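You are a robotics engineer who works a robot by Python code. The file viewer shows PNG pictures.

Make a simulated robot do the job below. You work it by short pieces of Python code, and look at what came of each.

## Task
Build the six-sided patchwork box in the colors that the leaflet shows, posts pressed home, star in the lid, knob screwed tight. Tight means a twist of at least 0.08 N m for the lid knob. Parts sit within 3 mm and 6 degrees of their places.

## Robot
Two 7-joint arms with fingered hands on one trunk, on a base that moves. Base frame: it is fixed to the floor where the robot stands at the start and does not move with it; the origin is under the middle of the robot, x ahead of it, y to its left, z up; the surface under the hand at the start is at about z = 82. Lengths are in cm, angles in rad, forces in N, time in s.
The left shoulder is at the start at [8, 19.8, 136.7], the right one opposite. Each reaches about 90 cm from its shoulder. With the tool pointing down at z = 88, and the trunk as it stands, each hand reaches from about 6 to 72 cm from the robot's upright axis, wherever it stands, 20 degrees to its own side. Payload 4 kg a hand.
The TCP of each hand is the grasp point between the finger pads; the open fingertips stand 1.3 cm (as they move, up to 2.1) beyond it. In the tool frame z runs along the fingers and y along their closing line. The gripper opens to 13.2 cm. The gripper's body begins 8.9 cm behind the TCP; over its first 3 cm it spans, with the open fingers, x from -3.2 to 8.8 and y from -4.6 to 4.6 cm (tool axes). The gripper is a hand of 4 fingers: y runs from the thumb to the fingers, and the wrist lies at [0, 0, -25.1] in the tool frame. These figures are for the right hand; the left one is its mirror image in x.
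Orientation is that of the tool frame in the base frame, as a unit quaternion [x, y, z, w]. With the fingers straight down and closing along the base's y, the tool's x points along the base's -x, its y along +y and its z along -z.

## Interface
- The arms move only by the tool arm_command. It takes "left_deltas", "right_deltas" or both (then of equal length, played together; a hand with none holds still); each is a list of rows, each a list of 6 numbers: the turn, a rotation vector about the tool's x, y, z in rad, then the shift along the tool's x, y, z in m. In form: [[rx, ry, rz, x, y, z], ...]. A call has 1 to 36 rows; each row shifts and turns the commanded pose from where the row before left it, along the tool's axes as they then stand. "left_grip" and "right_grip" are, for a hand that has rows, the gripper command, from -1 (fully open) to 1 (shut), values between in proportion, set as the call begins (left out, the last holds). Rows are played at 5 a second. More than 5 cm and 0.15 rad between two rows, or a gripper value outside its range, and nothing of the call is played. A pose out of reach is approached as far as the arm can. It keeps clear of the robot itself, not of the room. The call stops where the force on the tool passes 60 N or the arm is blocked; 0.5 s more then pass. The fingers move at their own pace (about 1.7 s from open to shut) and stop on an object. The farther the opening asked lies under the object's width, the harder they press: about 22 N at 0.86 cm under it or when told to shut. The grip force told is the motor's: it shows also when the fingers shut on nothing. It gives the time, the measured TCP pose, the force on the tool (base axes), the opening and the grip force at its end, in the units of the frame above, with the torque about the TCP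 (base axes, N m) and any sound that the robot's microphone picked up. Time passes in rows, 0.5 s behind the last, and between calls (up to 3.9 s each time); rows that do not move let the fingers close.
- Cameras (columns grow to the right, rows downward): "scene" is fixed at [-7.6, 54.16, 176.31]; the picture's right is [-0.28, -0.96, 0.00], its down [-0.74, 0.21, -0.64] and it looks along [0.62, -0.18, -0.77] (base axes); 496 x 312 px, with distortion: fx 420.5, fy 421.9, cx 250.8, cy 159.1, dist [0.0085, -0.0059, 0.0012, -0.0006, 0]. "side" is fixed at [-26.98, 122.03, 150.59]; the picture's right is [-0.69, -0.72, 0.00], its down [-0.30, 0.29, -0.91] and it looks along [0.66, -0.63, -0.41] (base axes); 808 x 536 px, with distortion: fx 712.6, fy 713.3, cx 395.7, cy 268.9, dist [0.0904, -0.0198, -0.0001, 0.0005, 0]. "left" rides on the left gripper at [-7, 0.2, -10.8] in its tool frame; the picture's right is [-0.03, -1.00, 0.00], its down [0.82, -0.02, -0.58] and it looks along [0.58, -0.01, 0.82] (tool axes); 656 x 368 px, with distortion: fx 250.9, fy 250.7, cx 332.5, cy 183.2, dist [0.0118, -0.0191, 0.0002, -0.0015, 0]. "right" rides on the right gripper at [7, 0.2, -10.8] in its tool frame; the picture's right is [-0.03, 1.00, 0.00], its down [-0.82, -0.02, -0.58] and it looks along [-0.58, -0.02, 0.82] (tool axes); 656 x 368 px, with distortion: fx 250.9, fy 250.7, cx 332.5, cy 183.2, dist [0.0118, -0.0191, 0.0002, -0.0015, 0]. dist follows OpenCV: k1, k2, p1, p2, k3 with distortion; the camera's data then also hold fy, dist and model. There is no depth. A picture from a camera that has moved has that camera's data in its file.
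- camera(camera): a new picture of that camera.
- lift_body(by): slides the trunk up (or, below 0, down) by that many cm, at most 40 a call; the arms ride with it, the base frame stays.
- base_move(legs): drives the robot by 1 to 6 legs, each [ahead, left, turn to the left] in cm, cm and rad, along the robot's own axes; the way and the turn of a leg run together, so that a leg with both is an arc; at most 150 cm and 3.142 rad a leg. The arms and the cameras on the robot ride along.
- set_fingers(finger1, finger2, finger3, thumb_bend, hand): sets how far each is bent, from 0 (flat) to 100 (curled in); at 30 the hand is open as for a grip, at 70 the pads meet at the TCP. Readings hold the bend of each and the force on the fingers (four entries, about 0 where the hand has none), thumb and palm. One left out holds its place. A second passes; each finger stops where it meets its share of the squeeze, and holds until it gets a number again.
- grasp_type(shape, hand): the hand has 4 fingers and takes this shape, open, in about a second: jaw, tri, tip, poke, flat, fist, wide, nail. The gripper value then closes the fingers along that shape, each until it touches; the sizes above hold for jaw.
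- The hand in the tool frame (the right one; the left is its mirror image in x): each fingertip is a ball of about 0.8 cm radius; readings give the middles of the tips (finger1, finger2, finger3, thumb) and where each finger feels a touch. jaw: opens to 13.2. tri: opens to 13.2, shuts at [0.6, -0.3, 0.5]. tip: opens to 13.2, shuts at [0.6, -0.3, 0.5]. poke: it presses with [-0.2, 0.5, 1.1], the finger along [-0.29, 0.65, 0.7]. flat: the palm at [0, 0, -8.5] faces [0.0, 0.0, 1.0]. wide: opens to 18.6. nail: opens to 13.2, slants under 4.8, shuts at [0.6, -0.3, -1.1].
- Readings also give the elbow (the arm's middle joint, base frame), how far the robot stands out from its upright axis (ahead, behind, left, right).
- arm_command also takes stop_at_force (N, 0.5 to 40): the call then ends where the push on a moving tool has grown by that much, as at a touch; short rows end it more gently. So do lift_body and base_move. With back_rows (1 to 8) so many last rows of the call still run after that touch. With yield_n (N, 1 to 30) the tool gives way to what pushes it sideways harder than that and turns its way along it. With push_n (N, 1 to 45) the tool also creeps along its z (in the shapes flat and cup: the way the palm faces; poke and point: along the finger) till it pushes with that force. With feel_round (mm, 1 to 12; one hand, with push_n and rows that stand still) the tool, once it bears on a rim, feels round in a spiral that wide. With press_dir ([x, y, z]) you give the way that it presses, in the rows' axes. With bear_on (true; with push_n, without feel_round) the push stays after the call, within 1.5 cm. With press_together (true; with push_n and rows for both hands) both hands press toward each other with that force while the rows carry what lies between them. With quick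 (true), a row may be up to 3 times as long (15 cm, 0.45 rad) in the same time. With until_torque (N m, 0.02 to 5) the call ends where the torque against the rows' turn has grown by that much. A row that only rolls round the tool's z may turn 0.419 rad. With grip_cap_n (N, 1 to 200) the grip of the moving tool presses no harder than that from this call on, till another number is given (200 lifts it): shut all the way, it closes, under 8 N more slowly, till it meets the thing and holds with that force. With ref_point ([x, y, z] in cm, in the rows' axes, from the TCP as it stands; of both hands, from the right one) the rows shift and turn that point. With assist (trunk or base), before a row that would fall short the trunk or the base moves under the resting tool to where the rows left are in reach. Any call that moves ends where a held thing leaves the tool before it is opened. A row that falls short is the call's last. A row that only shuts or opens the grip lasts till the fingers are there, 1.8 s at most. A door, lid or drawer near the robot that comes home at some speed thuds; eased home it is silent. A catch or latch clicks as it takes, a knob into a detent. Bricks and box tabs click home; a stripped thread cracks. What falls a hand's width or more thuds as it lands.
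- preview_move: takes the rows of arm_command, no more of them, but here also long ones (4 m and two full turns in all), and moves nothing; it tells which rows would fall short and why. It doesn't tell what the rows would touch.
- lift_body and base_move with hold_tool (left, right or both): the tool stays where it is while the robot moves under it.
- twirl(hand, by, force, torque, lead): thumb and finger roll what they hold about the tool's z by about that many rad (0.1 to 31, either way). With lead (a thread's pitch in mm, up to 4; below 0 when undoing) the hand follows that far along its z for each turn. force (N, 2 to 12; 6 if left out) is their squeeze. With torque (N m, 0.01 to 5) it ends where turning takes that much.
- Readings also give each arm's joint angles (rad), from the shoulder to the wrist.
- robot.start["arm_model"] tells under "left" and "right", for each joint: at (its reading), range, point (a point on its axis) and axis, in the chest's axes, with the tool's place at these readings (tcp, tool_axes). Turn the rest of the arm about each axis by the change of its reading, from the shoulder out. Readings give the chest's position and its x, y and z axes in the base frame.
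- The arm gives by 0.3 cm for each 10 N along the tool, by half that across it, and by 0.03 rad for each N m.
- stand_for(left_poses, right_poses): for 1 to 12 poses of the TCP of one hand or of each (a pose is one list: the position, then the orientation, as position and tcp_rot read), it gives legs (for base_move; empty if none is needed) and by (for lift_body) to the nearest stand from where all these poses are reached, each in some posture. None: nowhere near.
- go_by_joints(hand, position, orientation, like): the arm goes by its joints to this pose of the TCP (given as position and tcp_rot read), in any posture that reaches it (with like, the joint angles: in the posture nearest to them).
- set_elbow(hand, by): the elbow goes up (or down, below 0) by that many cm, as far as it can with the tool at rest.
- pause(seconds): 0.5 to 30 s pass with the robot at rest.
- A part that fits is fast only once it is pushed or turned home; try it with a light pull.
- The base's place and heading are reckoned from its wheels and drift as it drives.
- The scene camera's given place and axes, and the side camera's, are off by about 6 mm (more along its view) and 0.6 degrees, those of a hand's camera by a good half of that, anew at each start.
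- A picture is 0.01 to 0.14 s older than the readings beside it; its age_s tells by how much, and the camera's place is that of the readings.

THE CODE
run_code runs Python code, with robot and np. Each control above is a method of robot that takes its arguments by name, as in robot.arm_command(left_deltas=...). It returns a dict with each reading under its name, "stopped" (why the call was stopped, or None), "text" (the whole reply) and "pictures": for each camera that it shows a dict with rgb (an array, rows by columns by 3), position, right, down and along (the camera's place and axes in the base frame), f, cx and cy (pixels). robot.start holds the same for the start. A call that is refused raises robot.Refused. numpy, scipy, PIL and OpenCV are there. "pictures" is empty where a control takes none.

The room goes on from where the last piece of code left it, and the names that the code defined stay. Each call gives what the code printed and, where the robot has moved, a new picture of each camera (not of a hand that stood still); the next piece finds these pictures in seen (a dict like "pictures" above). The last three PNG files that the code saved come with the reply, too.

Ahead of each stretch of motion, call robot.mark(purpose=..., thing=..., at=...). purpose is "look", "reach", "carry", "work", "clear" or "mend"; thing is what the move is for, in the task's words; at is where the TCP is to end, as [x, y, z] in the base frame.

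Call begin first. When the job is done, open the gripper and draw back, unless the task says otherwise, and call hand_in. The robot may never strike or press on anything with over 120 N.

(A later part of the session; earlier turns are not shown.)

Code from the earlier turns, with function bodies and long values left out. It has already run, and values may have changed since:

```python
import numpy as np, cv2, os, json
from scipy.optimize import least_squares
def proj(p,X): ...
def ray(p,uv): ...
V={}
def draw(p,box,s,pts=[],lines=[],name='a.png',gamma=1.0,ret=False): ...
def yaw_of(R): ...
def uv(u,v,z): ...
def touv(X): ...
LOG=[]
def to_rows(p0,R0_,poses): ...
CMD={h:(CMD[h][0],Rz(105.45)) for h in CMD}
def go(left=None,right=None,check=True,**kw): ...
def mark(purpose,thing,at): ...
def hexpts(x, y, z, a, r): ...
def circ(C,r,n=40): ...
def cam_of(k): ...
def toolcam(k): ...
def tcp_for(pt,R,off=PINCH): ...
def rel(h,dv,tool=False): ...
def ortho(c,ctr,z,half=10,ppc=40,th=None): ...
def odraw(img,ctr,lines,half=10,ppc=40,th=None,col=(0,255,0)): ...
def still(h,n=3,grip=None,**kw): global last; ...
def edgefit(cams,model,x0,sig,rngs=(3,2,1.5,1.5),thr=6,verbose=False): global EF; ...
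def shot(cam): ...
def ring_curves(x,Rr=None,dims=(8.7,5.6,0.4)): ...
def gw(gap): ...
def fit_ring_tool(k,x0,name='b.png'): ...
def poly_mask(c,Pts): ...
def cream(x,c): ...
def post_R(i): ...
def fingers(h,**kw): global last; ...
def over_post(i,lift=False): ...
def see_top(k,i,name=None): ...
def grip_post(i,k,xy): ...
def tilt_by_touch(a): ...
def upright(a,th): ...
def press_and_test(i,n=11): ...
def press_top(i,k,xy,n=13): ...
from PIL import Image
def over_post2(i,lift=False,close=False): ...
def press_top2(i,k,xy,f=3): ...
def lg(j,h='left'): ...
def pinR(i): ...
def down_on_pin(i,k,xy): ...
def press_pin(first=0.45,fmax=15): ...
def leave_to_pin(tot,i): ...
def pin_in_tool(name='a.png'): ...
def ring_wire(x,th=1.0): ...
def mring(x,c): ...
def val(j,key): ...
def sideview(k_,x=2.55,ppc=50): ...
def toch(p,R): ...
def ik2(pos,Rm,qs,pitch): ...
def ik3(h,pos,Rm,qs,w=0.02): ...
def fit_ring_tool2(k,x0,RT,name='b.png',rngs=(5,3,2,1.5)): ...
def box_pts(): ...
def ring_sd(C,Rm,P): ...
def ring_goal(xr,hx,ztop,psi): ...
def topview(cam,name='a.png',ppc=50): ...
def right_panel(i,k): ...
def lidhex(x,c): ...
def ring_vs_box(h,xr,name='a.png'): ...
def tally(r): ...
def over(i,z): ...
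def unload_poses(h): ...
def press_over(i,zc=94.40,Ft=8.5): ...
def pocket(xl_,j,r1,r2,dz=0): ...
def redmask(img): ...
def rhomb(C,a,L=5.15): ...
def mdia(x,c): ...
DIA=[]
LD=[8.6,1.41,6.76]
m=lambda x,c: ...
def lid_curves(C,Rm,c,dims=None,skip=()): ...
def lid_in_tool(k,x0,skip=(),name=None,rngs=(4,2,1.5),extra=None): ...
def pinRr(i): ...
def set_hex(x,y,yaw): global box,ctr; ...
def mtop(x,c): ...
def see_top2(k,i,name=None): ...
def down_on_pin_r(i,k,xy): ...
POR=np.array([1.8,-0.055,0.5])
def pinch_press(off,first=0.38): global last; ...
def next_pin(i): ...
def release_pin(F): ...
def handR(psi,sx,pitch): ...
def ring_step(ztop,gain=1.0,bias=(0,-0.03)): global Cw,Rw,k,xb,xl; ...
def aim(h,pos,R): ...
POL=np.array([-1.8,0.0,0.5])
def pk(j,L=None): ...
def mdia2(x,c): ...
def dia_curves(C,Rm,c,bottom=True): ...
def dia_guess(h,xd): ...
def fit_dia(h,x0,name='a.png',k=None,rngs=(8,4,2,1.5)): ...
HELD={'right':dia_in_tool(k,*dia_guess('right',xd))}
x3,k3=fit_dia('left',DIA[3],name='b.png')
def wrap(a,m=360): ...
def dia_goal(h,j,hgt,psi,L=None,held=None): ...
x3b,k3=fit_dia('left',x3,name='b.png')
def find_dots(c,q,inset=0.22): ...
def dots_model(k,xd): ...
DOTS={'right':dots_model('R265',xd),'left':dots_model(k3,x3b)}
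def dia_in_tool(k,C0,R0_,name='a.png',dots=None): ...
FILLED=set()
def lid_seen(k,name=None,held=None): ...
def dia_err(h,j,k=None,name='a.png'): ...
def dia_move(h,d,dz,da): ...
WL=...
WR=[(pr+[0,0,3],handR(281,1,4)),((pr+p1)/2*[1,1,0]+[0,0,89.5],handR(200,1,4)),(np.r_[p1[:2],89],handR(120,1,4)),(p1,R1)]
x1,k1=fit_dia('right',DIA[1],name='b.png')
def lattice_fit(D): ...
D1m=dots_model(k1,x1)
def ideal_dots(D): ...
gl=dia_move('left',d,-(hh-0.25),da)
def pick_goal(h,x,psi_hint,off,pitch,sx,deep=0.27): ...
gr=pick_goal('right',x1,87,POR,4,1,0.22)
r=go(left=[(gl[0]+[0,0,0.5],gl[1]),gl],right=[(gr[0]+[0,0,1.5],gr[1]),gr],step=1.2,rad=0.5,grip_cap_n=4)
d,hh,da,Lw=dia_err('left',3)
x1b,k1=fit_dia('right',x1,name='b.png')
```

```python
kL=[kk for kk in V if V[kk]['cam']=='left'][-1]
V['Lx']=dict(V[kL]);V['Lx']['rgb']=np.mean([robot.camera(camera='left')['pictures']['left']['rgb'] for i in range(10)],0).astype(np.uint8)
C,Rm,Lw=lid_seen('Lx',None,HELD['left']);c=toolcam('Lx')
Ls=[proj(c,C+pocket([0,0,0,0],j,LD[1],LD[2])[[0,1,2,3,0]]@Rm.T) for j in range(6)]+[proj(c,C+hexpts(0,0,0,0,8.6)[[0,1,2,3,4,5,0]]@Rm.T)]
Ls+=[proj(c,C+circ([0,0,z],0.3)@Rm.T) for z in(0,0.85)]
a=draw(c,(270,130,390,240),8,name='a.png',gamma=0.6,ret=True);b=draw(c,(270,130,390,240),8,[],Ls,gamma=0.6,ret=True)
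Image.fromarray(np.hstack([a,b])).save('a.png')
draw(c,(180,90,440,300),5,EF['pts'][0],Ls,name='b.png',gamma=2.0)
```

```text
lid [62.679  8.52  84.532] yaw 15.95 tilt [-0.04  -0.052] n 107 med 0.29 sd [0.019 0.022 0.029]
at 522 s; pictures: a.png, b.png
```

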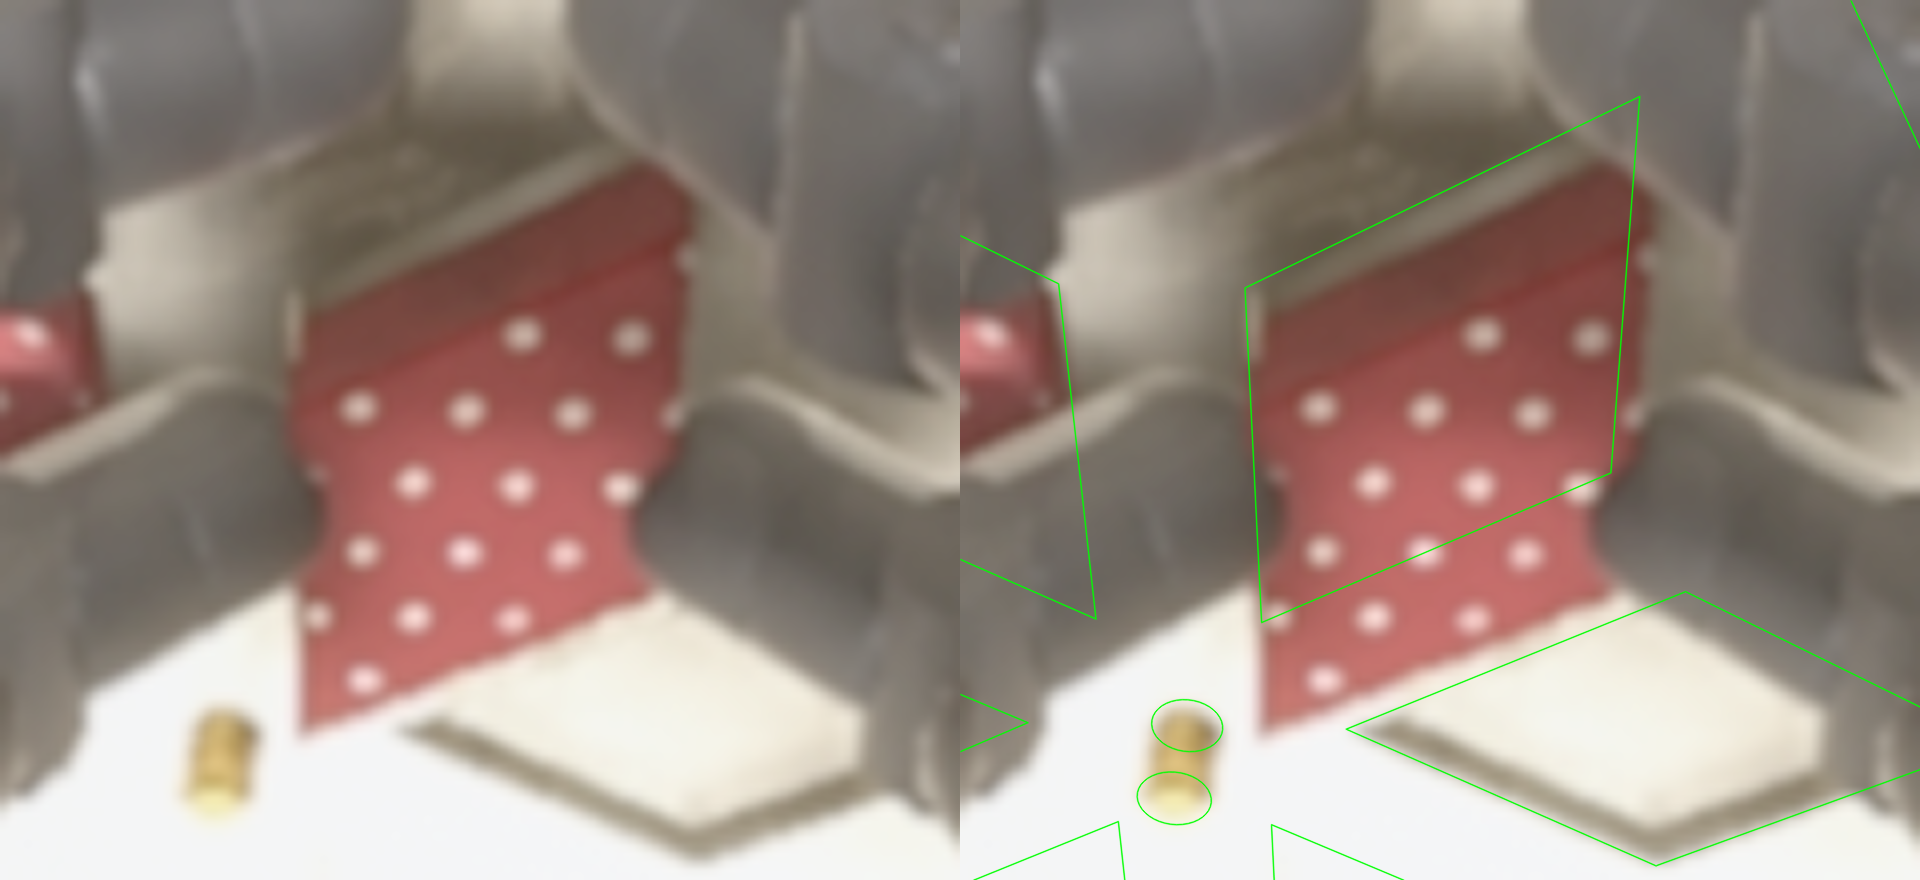

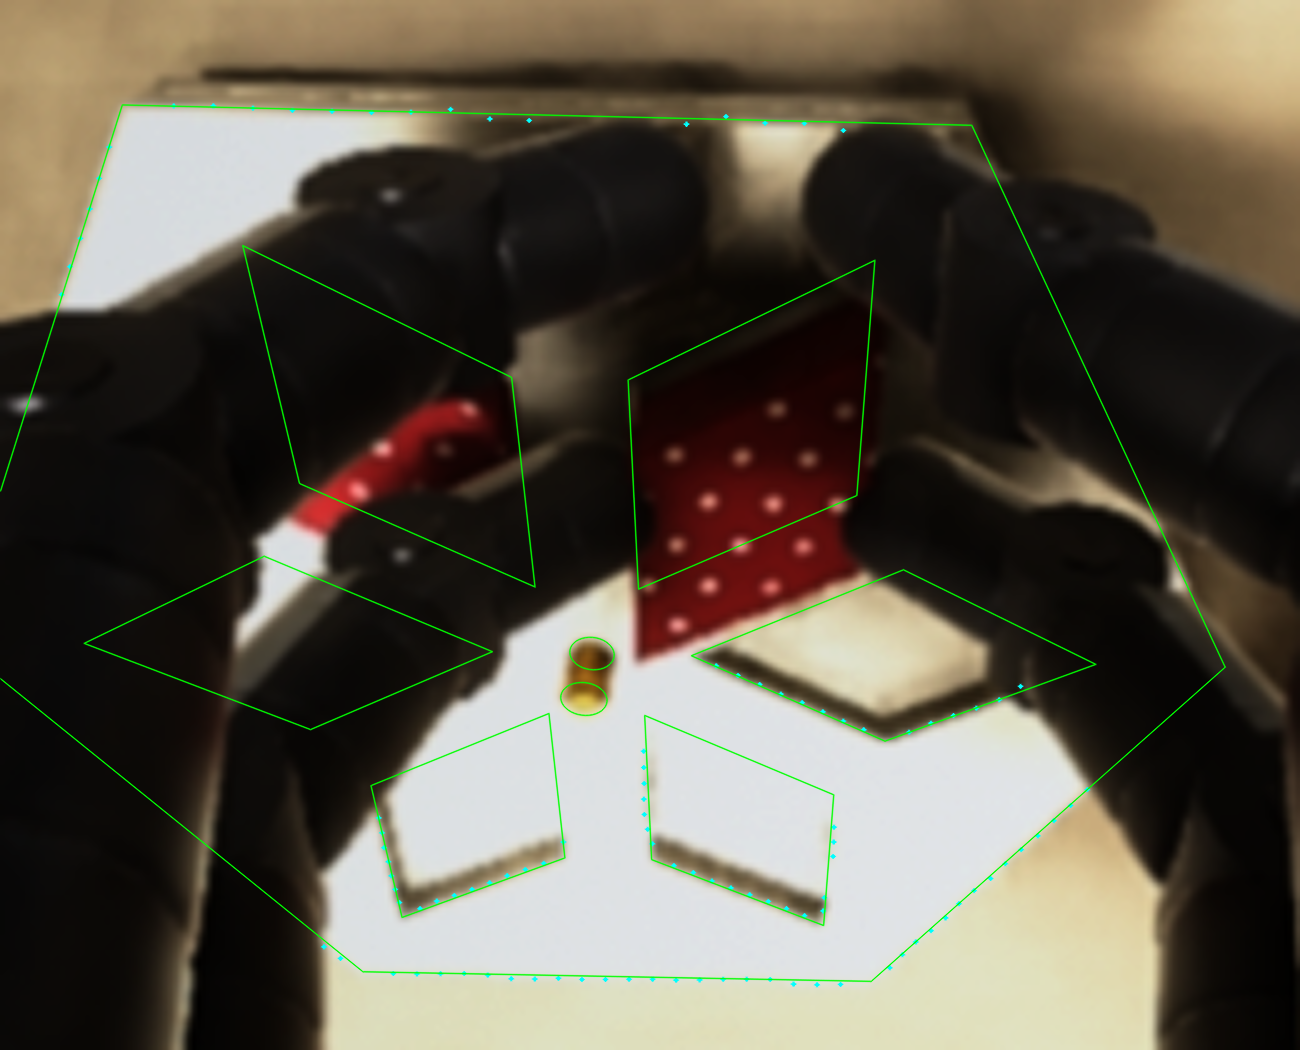

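```python
gl=dia_move('left',d,-(hh+0.03),da)
r=go(left=[gl],right=[rel('right',[0,0,0.06])],rgrip=gw(1.6),n=2,tail=2,grip_cap_n=4);tally(r)
d,hh,da,Lw=dia_err('left',3)
print(r['right_fingertips'])
DOTS['right']=ideal_dots(dots_model(k1,x1b))
k=shot('right');g0=dia_guess('right',x1b);HELD['right']=dia_in_tool(k,g0[0]*[1,0,1]+[0,-0.03,0],g0[1],name='b.png')
```

```text
left rows 2 cmd [57.11   9.268 86.227] est-cmd [-0.107 -0.439 -0.043] yaw 285.52 tilt [-0.232 -0.582]
right rows 2 cmd [ 70.688 -11.428  84.215] est-cmd [ 0.203 -0.045  0.283] yaw 86.71 tilt [ 3.821 -0.293]
t=523.9 stopped=None
 left pos [56.9, 8.81, 86.18] F [-0.2, 0.5, -0.4] T [0.02, -0.03, 0.01] gap 0.93 gf 0.1 ff [0.0, 23.8, 23.8, 0.1, 0.0, 0.0]
 right pos [70.94, -11.46, 84.57] F [-0.6, 1.1, 0.0] T [0.0, 0.0, 0.0] gap 1.97 gf 4.2 ff [4.4, 0.0, 0.0, 0.0, 4.2, 0.1]
  left_mean force: [0.24, -0.15, -0.14]
  left_touch: [None, [1.82, 1.3, 0.71], [1.72, -1.23, 0.67], None]
  right_mean force: [0.05, 0.13, 0.66]
  right_touch: [[1.88, 1.45, 0.48], None, None, [1.79, -1.14, 0.44]]
  left joints allow a turn about the tool's z of: [4.887, -1.222]
  right joints allow a turn about the tool's z of: [2.269, -3.665]
dia in tool [ 1.818 -0.043  0.365] sd [0.031 0.002 0.041] [0.619 0.45  0.184] n 12 rms 0.08 | world [58.742  9.354 85.806] ang 165.68 tilt [1.378 0.628]
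lid [62.62   8.456 84.637] yaw 15.90 tilt [-0.019  0.056] n 115 med 0.29 sd [0.014 0.014 0.021]
to pocket (world) [-0.062  0.113] bottom over lid -0.08 turn 0.22
[[1.79, 1.96, 0.5], [-1.79, 1.09, 0.28], [-1.77, -1.11, 0.28], [1.8, -1.77, 0.46]]
dia in tool [1.854 0.011 0.185] sd [0.016 0.002 0.038] [0.638 0.485 0.116] n 12 rms 0.06 | world [ 69.058 -11.357  84.19 ] ang -33.11 tilt [ 0.079 -0.416]
at 524 s; pictures: scene, right, side, a.png, b.png
```

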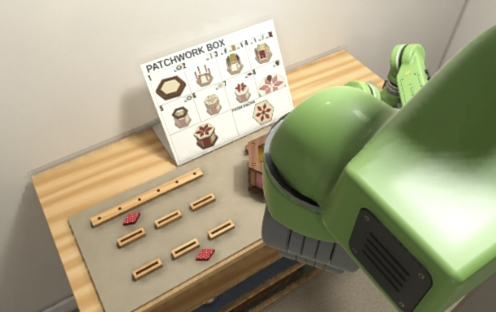

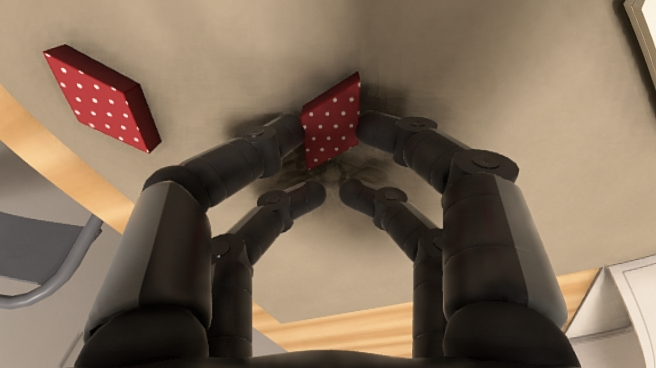

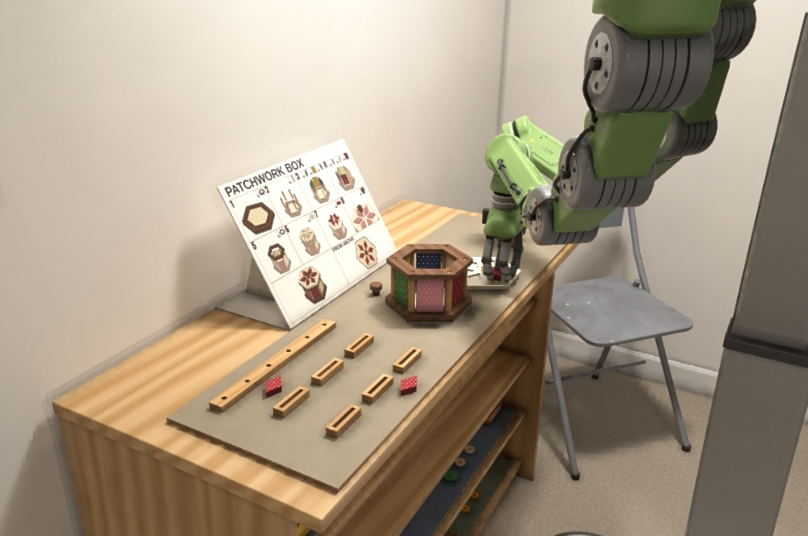

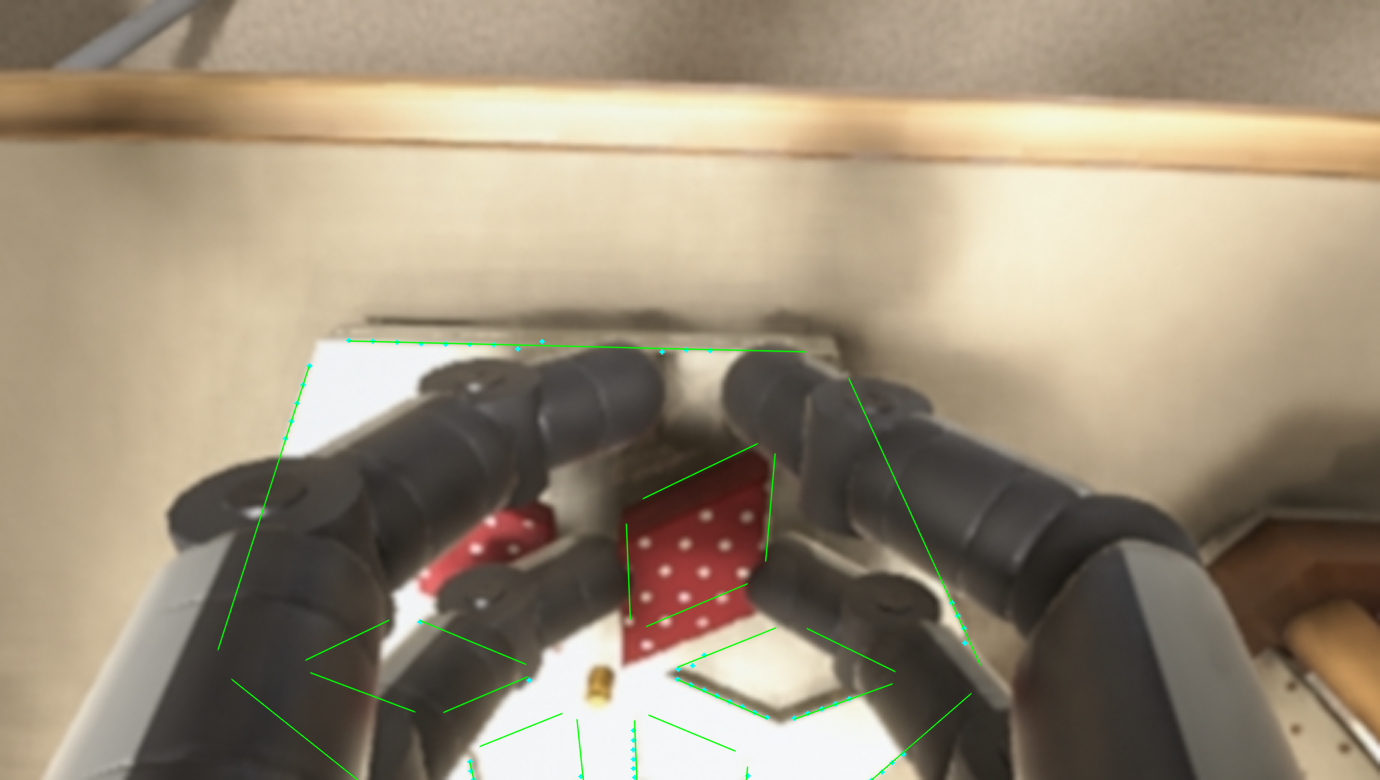

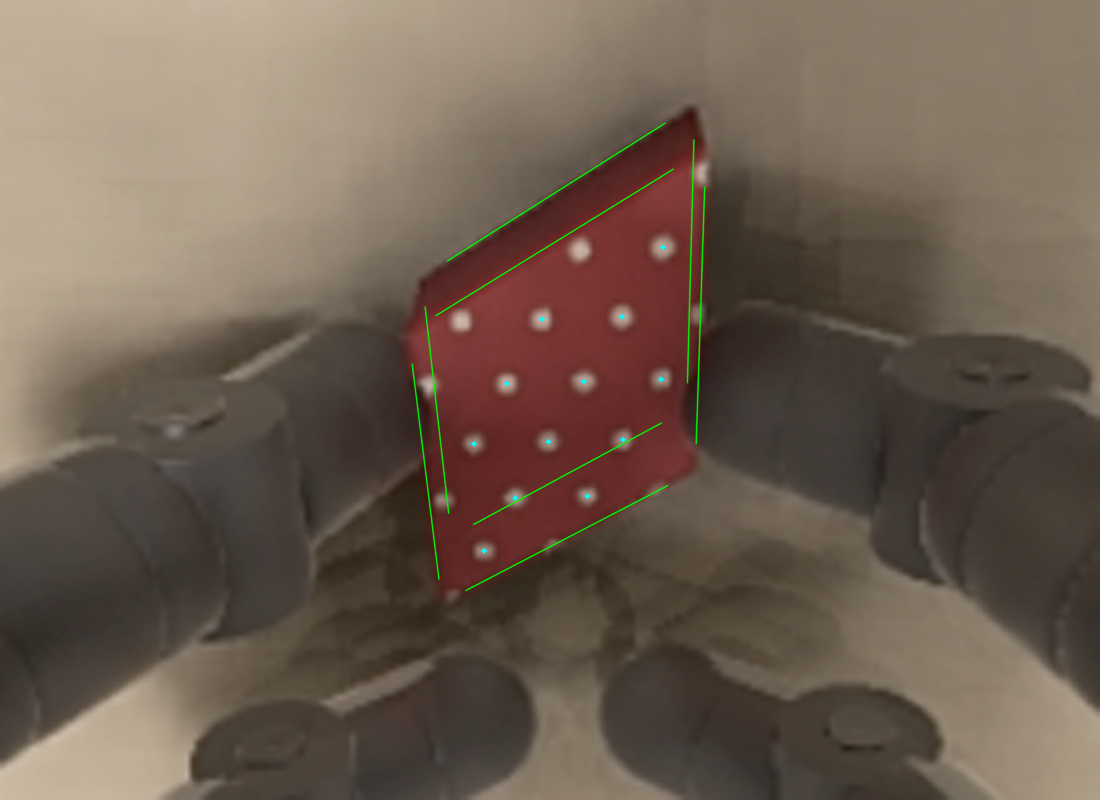

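```python
gl=dia_move('left',np.array([-0.04,0.09,0]),0.0,0)
r=go(left=[gl],n=1,tail=2,grip_cap_n=4);tally(r)
d,hh,da,Lw=dia_err('left',3,name=None)
kL=[kk for kk in V if V[kk]['cam']=='left' and kk!='Lx'][-1];draw(V[kL],(270,130,390,240),8,name='a.png',gamma=0.6)
```

```text
left rows 1 cmd [57.07   9.358 86.227] est-cmd [-0.201 -0.305 -0.058] yaw 285.53 tilt [-0.227 -0.591]
t=524.6 stopped=None
 left pos [56.8, 9.07, 86.24] F [-1.0, 0.2, 0.4] T [0.03, -0.01, 0.0] gap 0.93 gf 0.1 ff [0.0, 23.8, 23.8, 0.0, 0.1, 0.1]
  left_mean force: [0.09, 0.51, 0.07]
  left_touch: [None, [1.85, 1.29, 0.75], [1.92, -1.27, 0.66], None]
  right_mean force: [0.01, 0.06, 0.11]
  right_touch: [[1.96, 1.47, 0.5], None, None, [1.8, -1.24, 0.47]]
  left joints allow a turn about the tool's z of: [4.887, -1.222]
dia in tool [ 1.821 -0.043  0.369] sd [0.032 0.002 0.042] [0.629 0.462 0.181] n 12 rms 0.08 | world [58.61   9.579 85.787] ang 165.68 tilt [1.355 0.631]
lid [62.558  8.549 84.592] yaw 15.89 tilt [-0.047  0.096] n 110 med 0.25 sd [0.02  0.023 0.03 ]
to pocket (world) [ 0.007 -0.018] bottom over lid -0.05 turn 0.20
at 525 s; pictures: scene, side, a.png
```

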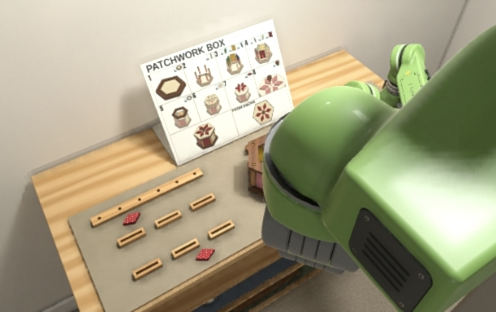

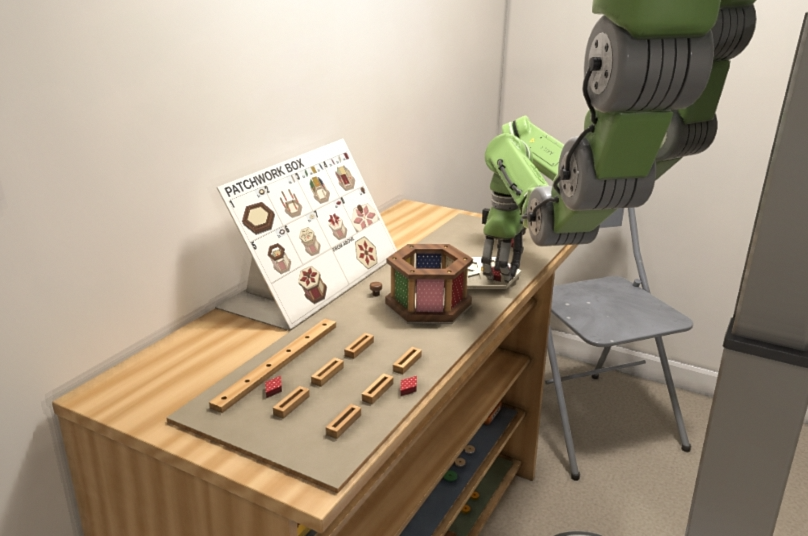

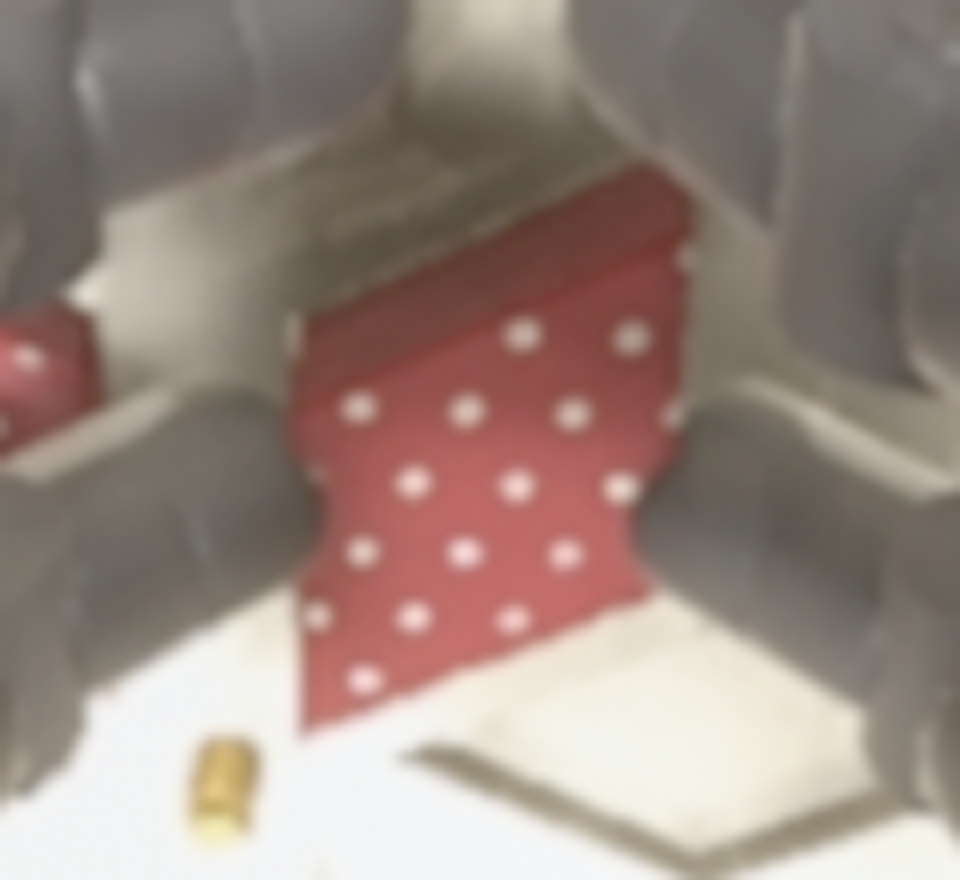

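```python
mark('clear','diamond',CMD['left'][0])
r=still('left',2,grip=gw(2.85),grip_cap_n=4);tally(r);lg(len(LOG)-1);print(r['left_fingertips'])
Hs=HELD['left'];HELD['left']=(Hs[0]+[0,0,0.6],Hs[1])
d,hh,da,Lw=dia_err('left',3,name=None)
kL=[kk for kk in V if V[kk]['cam']=='left' and kk!='Lx'][-1];draw(V[kL],(270,130,390,240),8,name='a.png',gamma=0.6)
```

```text
284 time_s: 525.9 | position: [56.8, 9.06, 86.25] | contact_force: [-0.2, 0.1, 0.4] | mean force: [0.11, -0.01, 0.11] | torque: [-0.01, -0.02, 0.01] | bend: [62.0, 65.0, 65.0, 61.0] | finger forces: [0.1, 14.3, 14.3, 0.0, 0.0, 0.1] | touch: [-, [1.78, 1.26, 0.25], [1.78, -1.28, 0.23], -]
[[-1.8, 2.15, 0.52], [1.82, 1.71, 0.26], [1.78, -1.73, 0.27], [-1.85, -2.16, 0.51]]
dia in tool [1.508 0.048 1.   ] sd [0.173 0.098 0.16 ] [3.458 3.533 3.457] n 1 rms 0.00 | world [58.33   9.391 85.163] ang 165.07 tilt [1.867 0.53 ]
lid [62.548  8.563 84.607] yaw 15.78 tilt [0.02  0.274] n 115 med 0.26 sd [0.013 0.012 0.019]
to pocket (world) [0.291 0.186] bottom over lid -0.69 turn 0.71
at 526 s; pictures: scene, left, side, a.png
```

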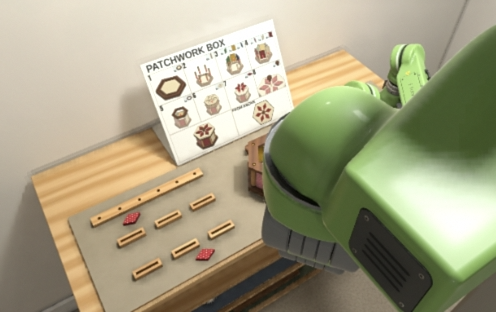

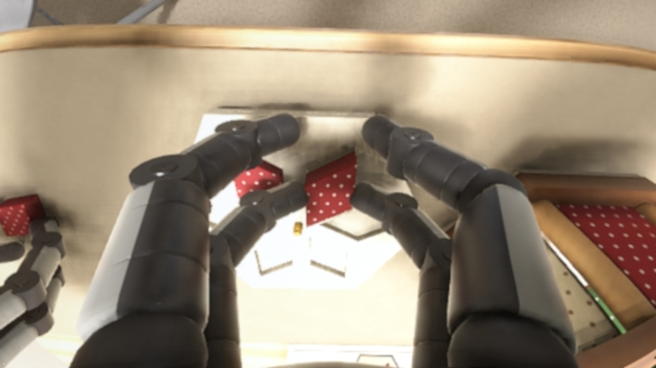

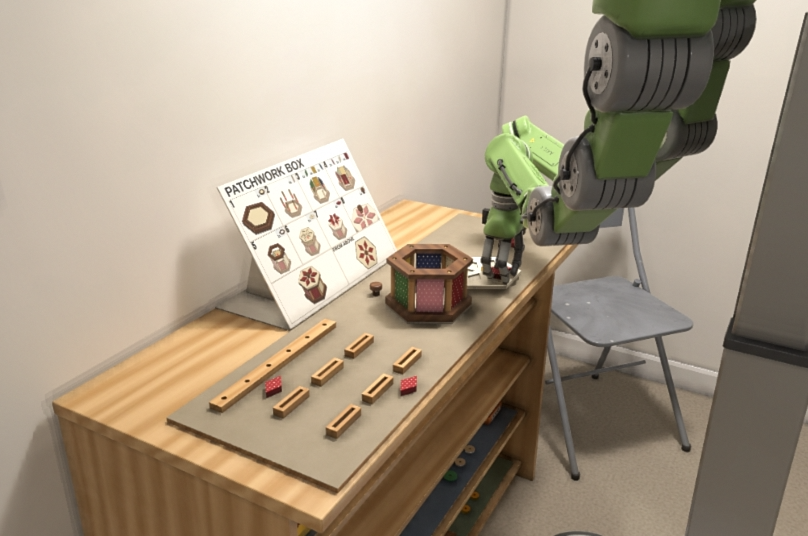

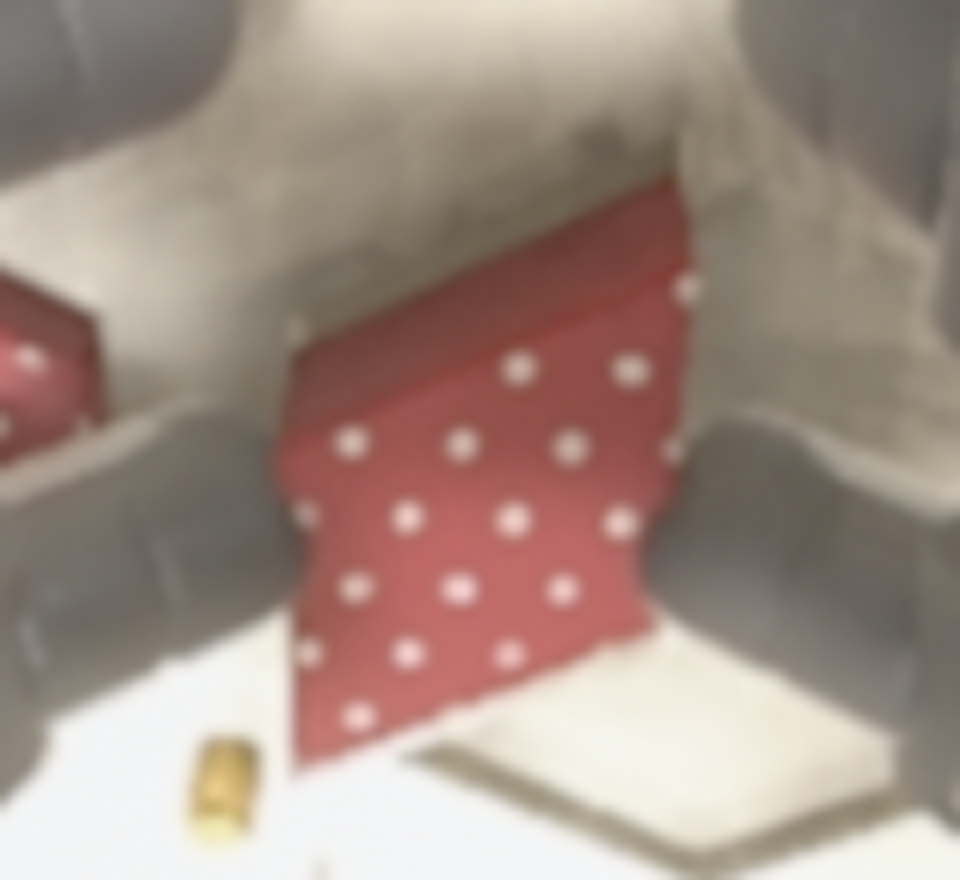

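```python
HELD['left']=(Hs[0]+[0,0.02,-0.4],Hs[1])
d,hh,da,Lw=dia_err('left',3,name='a.png')
q=robot.camera(camera='left');print(q['text'])
```

```text
dia in tool [ 1.804 -0.019 -0.033] sd [0.029 0.002 0.037] [0.585 0.397 0.168] n 12 rms 0.10 | world [58.602  9.545 86.194] ang 165.61 tilt [1.148 0.91 ]
lid [62.549  8.561 84.605] yaw 15.80 tilt [0.014 0.226] n 115 med 0.25 sd [0.013 0.012 0.019]
to pocket (world) [0.004 0.042] bottom over lid 0.34 turn 0.20
taken
at 526 s; pictures: a.png
```

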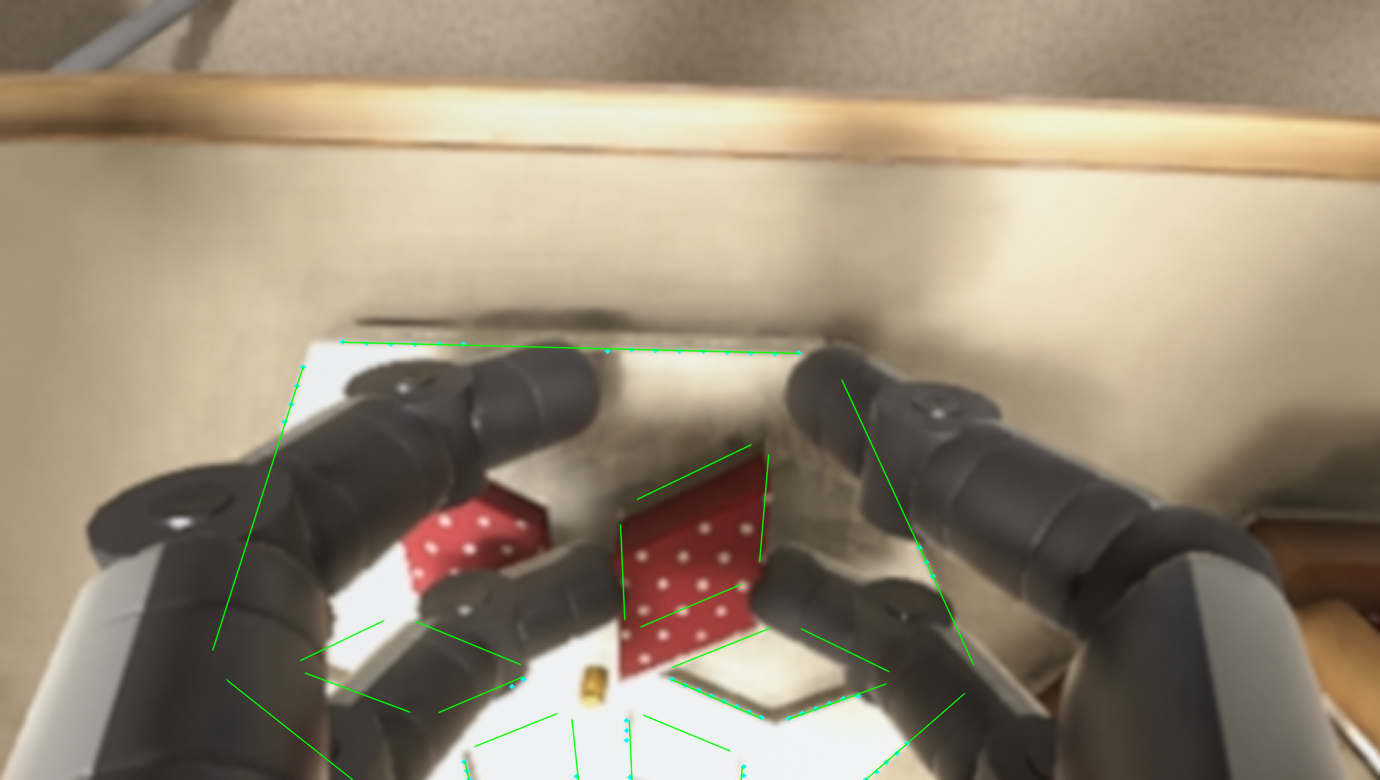

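```python
r=fingers('left',finger2=60.5,finger3=60.5);tally(r);print(r['left_fingertips'])
HELD['left']=(Hs[0]+[0,0,0.6],Hs[1])
d,hh,da,Lw=dia_err('left',3,name=None)
kL=[kk for kk in V if V[kk]['cam']=='left' and kk!='Lx'][-1];draw(V[kL],(270,130,390,240),8,name='a.png',gamma=0.6)
```

```text
bend [62.0, 61.0, 61.0, 61.0] ff [0.0, 0.3, 0.1, 0.1, 0.0, 0.1] touch None F [-0.2, 0.2, -0.4] 
[[-1.8, 2.15, 0.52], [1.78, 2.34, 0.37], [1.8, -2.37, 0.36], [-1.85, -2.16, 0.51]]
dia in tool [ 1.877 -0.025  0.935] sd [0.036 0.003 0.049] [0.502 0.441 0.167] n 13 rms 0.08 | world [58.667  9.56  85.241] ang 164.99 tilt [0.595 0.084]
lid [62.538  8.569 84.623] yaw 15.73 tilt [0.001 0.399] n 128 med 0.25 sd [0.014 0.014 0.02 ]
to pocket (world) [-0.083  0.016] bottom over lid -0.63 turn 0.73
at 527 s; pictures: scene, side, a.png
```

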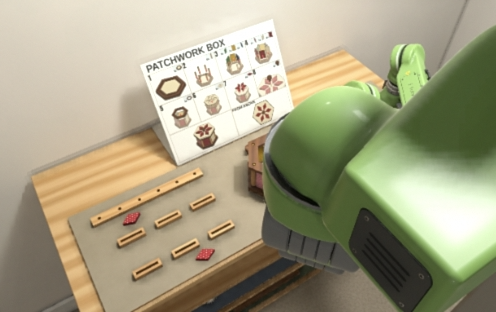

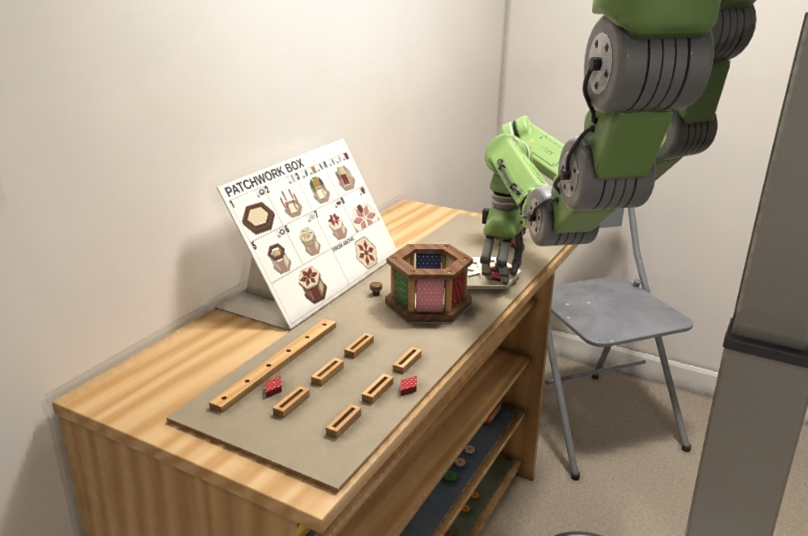

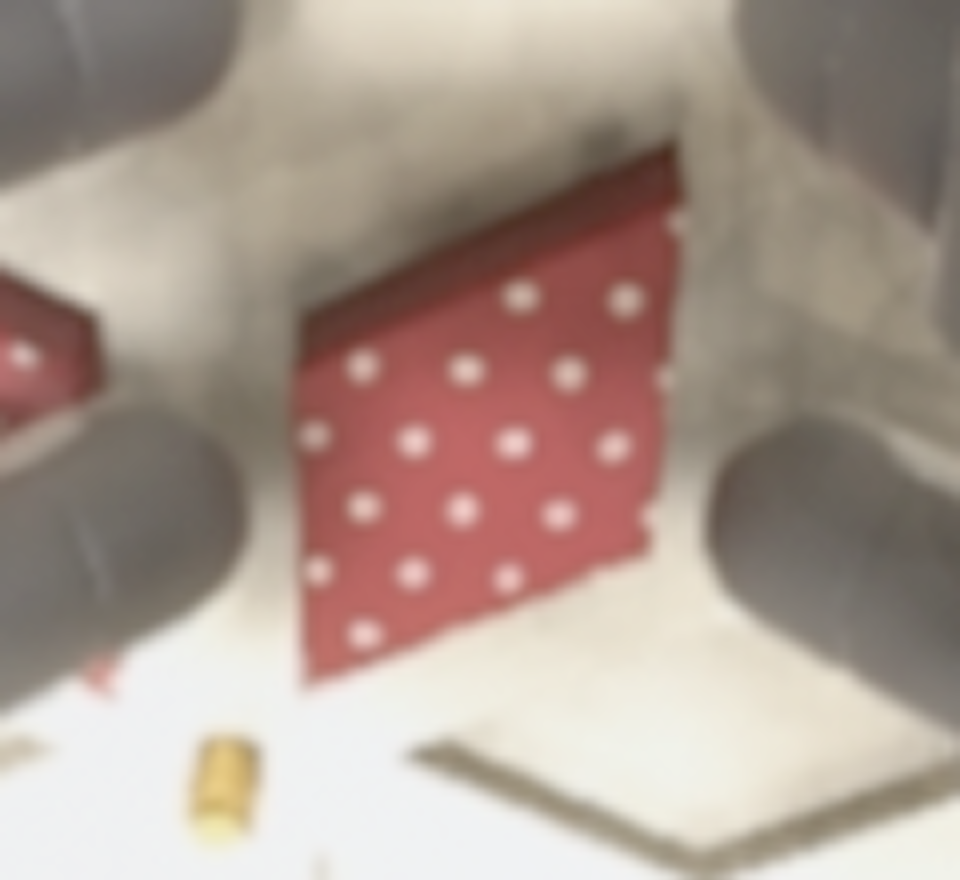

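```python
FILLED.add(3)
c=toolcam(k3)
def on_x(c,px,x):
    dd=ray(c,px);o=np.array(c['position']);return o+dd*((x-o[0])/dd[:,0])[:,None]
c=toolcam('L267')
print(on_x(c,np.array([[147,172],[508,185],[218,127],[428,136]],float),-2.7))
print(on_x(c,np.array([[117,182],[100,230],[72,330],[545,200],[560,250],[580,340]],float),-1.8))
ims=[]
for kk,z in(('L159',84.2),('L171',84.2),('L257',84.2)):
    ims.append(kk)
ks_=shot('scene');kd_=shot('side')
rows=[]
for cc in(uv(8,39,84),uv(-10,27.5,84)):
    row=[]
    for kk in(ks_,kd_,'L159' if cc[1]>60 else 'L165'):
        im=ortho(cam_of(kk),cc,84.2,half=8,ppc=35);u0,v0=np.round(touv(cc)[:2])
        odraw(im,cc,[np.array([uv(u,v0-9,84),uv(u,v0+9,84)]) for u in u0+np.arange(-8,9,2)]+[np.array([uv(u0-9,v,84),uv(u0+9,v,84)]) for v in v0+np.arange(-8,9,4)],half=8,ppc=35,col=(0,200,255));row.append(im)
    rows.append(np.hstack(row))
Image.fromarray(np.vstack(rows)).save('a.png')
```

```text
[[-2.7    5.096 -4.664]
 [-2.7   -4.993 -4.911]
 [-2.7    4.308 -1.451]
 [-2.7   -3.716 -1.784]]
[[-1.8    6.851 -3.94 ]
 [-1.8    5.848 -6.041]
 [-1.8    4.59  -8.501]
 [-1.8   -6.887 -4.411]
 [-1.8   -5.869 -6.437]
 [-1.8   -4.706 -8.577]]
at 527 s; pictures: a.png
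```

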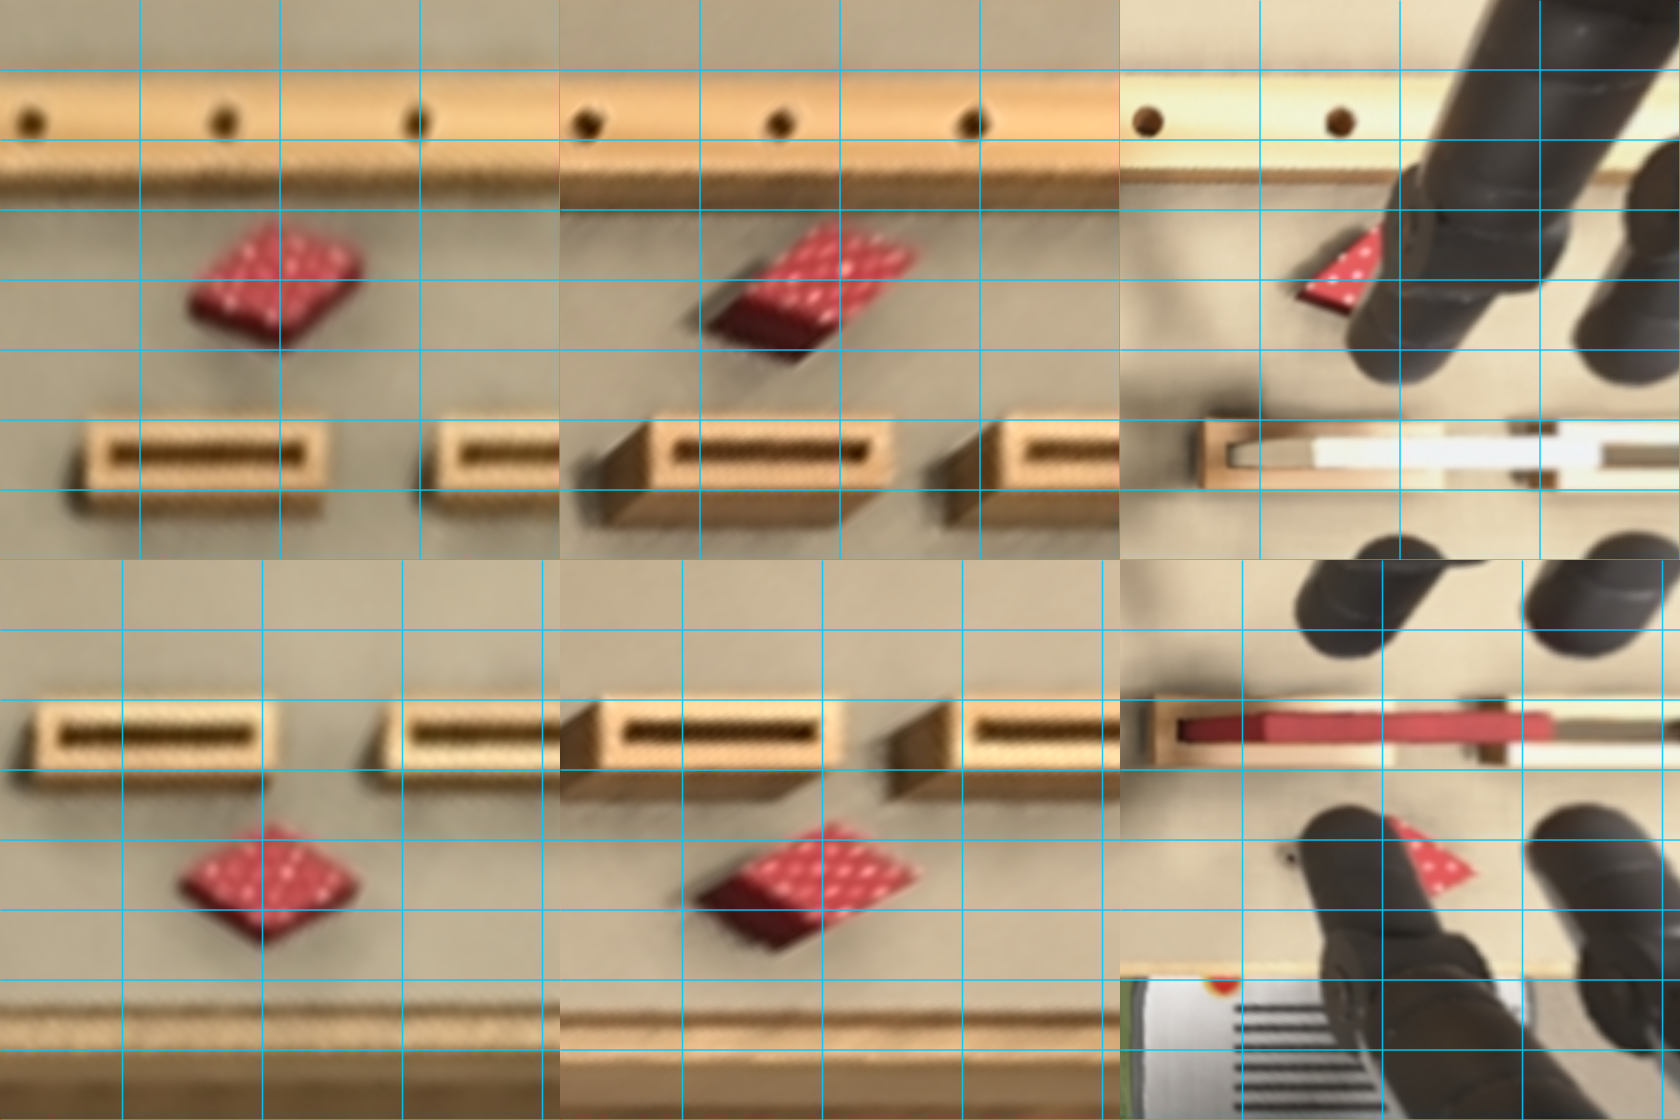

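```python
pl,Rl=CMD['left']
R4=handR(344.3,-1,22);p4=tcp_for([*DIA[4][:2],83.9],R4,POL)
R5=handR(236.7,-1,22);p5=tcp_for([*DIA[5][:2],83.9],R5,POL)
Rj=handR(345.8,-1,22);pj4=tcp_for(pk(4)[0]+[0,0,0.9],Rj,POL);pj5=tcp_for(pk(5)[0]+[0,0,0.9],Rj,POL)
print(R4,touv(p4),touv(p5),touv(pj4),touv(pj5))
up=np.array([0,0,1.])
seq=[(pl+10*up,Rl),(uv(-11,10,96.8),handR(320,-1,12)),(p4+8*up,R4),(p4,R4),(p4+12*up,R4),(uv(-11,0,97.5),Rj),(pj4+11*up,Rj),(pj4,Rj),(pj4+11*up,Rj),(uv(0,20,97.5),handR(290,-1,22)),(p5+8*up,R5),(p5,R5),(p5+10*up,R5),(uv(-11,10,97.5),handR(290,-1,22)),(pj5+11*up,Rj),(pj5,Rj)]
print(robot.preview_move(left_deltas=to_rows(pl,Rl,seq[:12]))['text'])
print(robot.preview_move(left_deltas=to_rows(pl,Rl,[seq[0],seq[9]]+seq[10:]))['text'])
```

```text
[[ 0.251  0.963  0.101]
 [ 0.893 -0.271  0.361]
 [ 0.375  0.    -0.927]] [-10.263  29.005  85.038] [ 9.278 37.89  85.038] [ -3.187 -13.003  86.658] [  0.364 -15.037  86.658]
left hand would fall short: row 12 (row 12: joint 5 at its end (1 is at the shoulder); short by 1.0 cm and 0.0 rad; another posture of the arm reaches the last pose; with assist the robot looks for a place from which the rows are in reach)
left fingertips at the last pose, as now bent (base frame): [[57.6, 64.8, 83.5], [60.3, 62.9, 84.9], [62.8, 66.8, 84.9], [59.9, 68.6, 83.4]]
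left hand would fall short: row 4, 8 (row 4: joint 5 at its end (1 is at the shoulder); short by 1.0 cm and 0.0 rad; the last pose is in reach with the trunk moved by -5.0 cm; with assist the robot looks for a place from which the rows are in reach)
left fingertips at the last pose, as now bent (base frame): [[67.6, 10.5, 85.5], [68.5, 13.7, 86.9], [64.0, 14.8, 86.9], [63.3, 11.5, 85.4]]
at 527 s; pictures: scene, side
```

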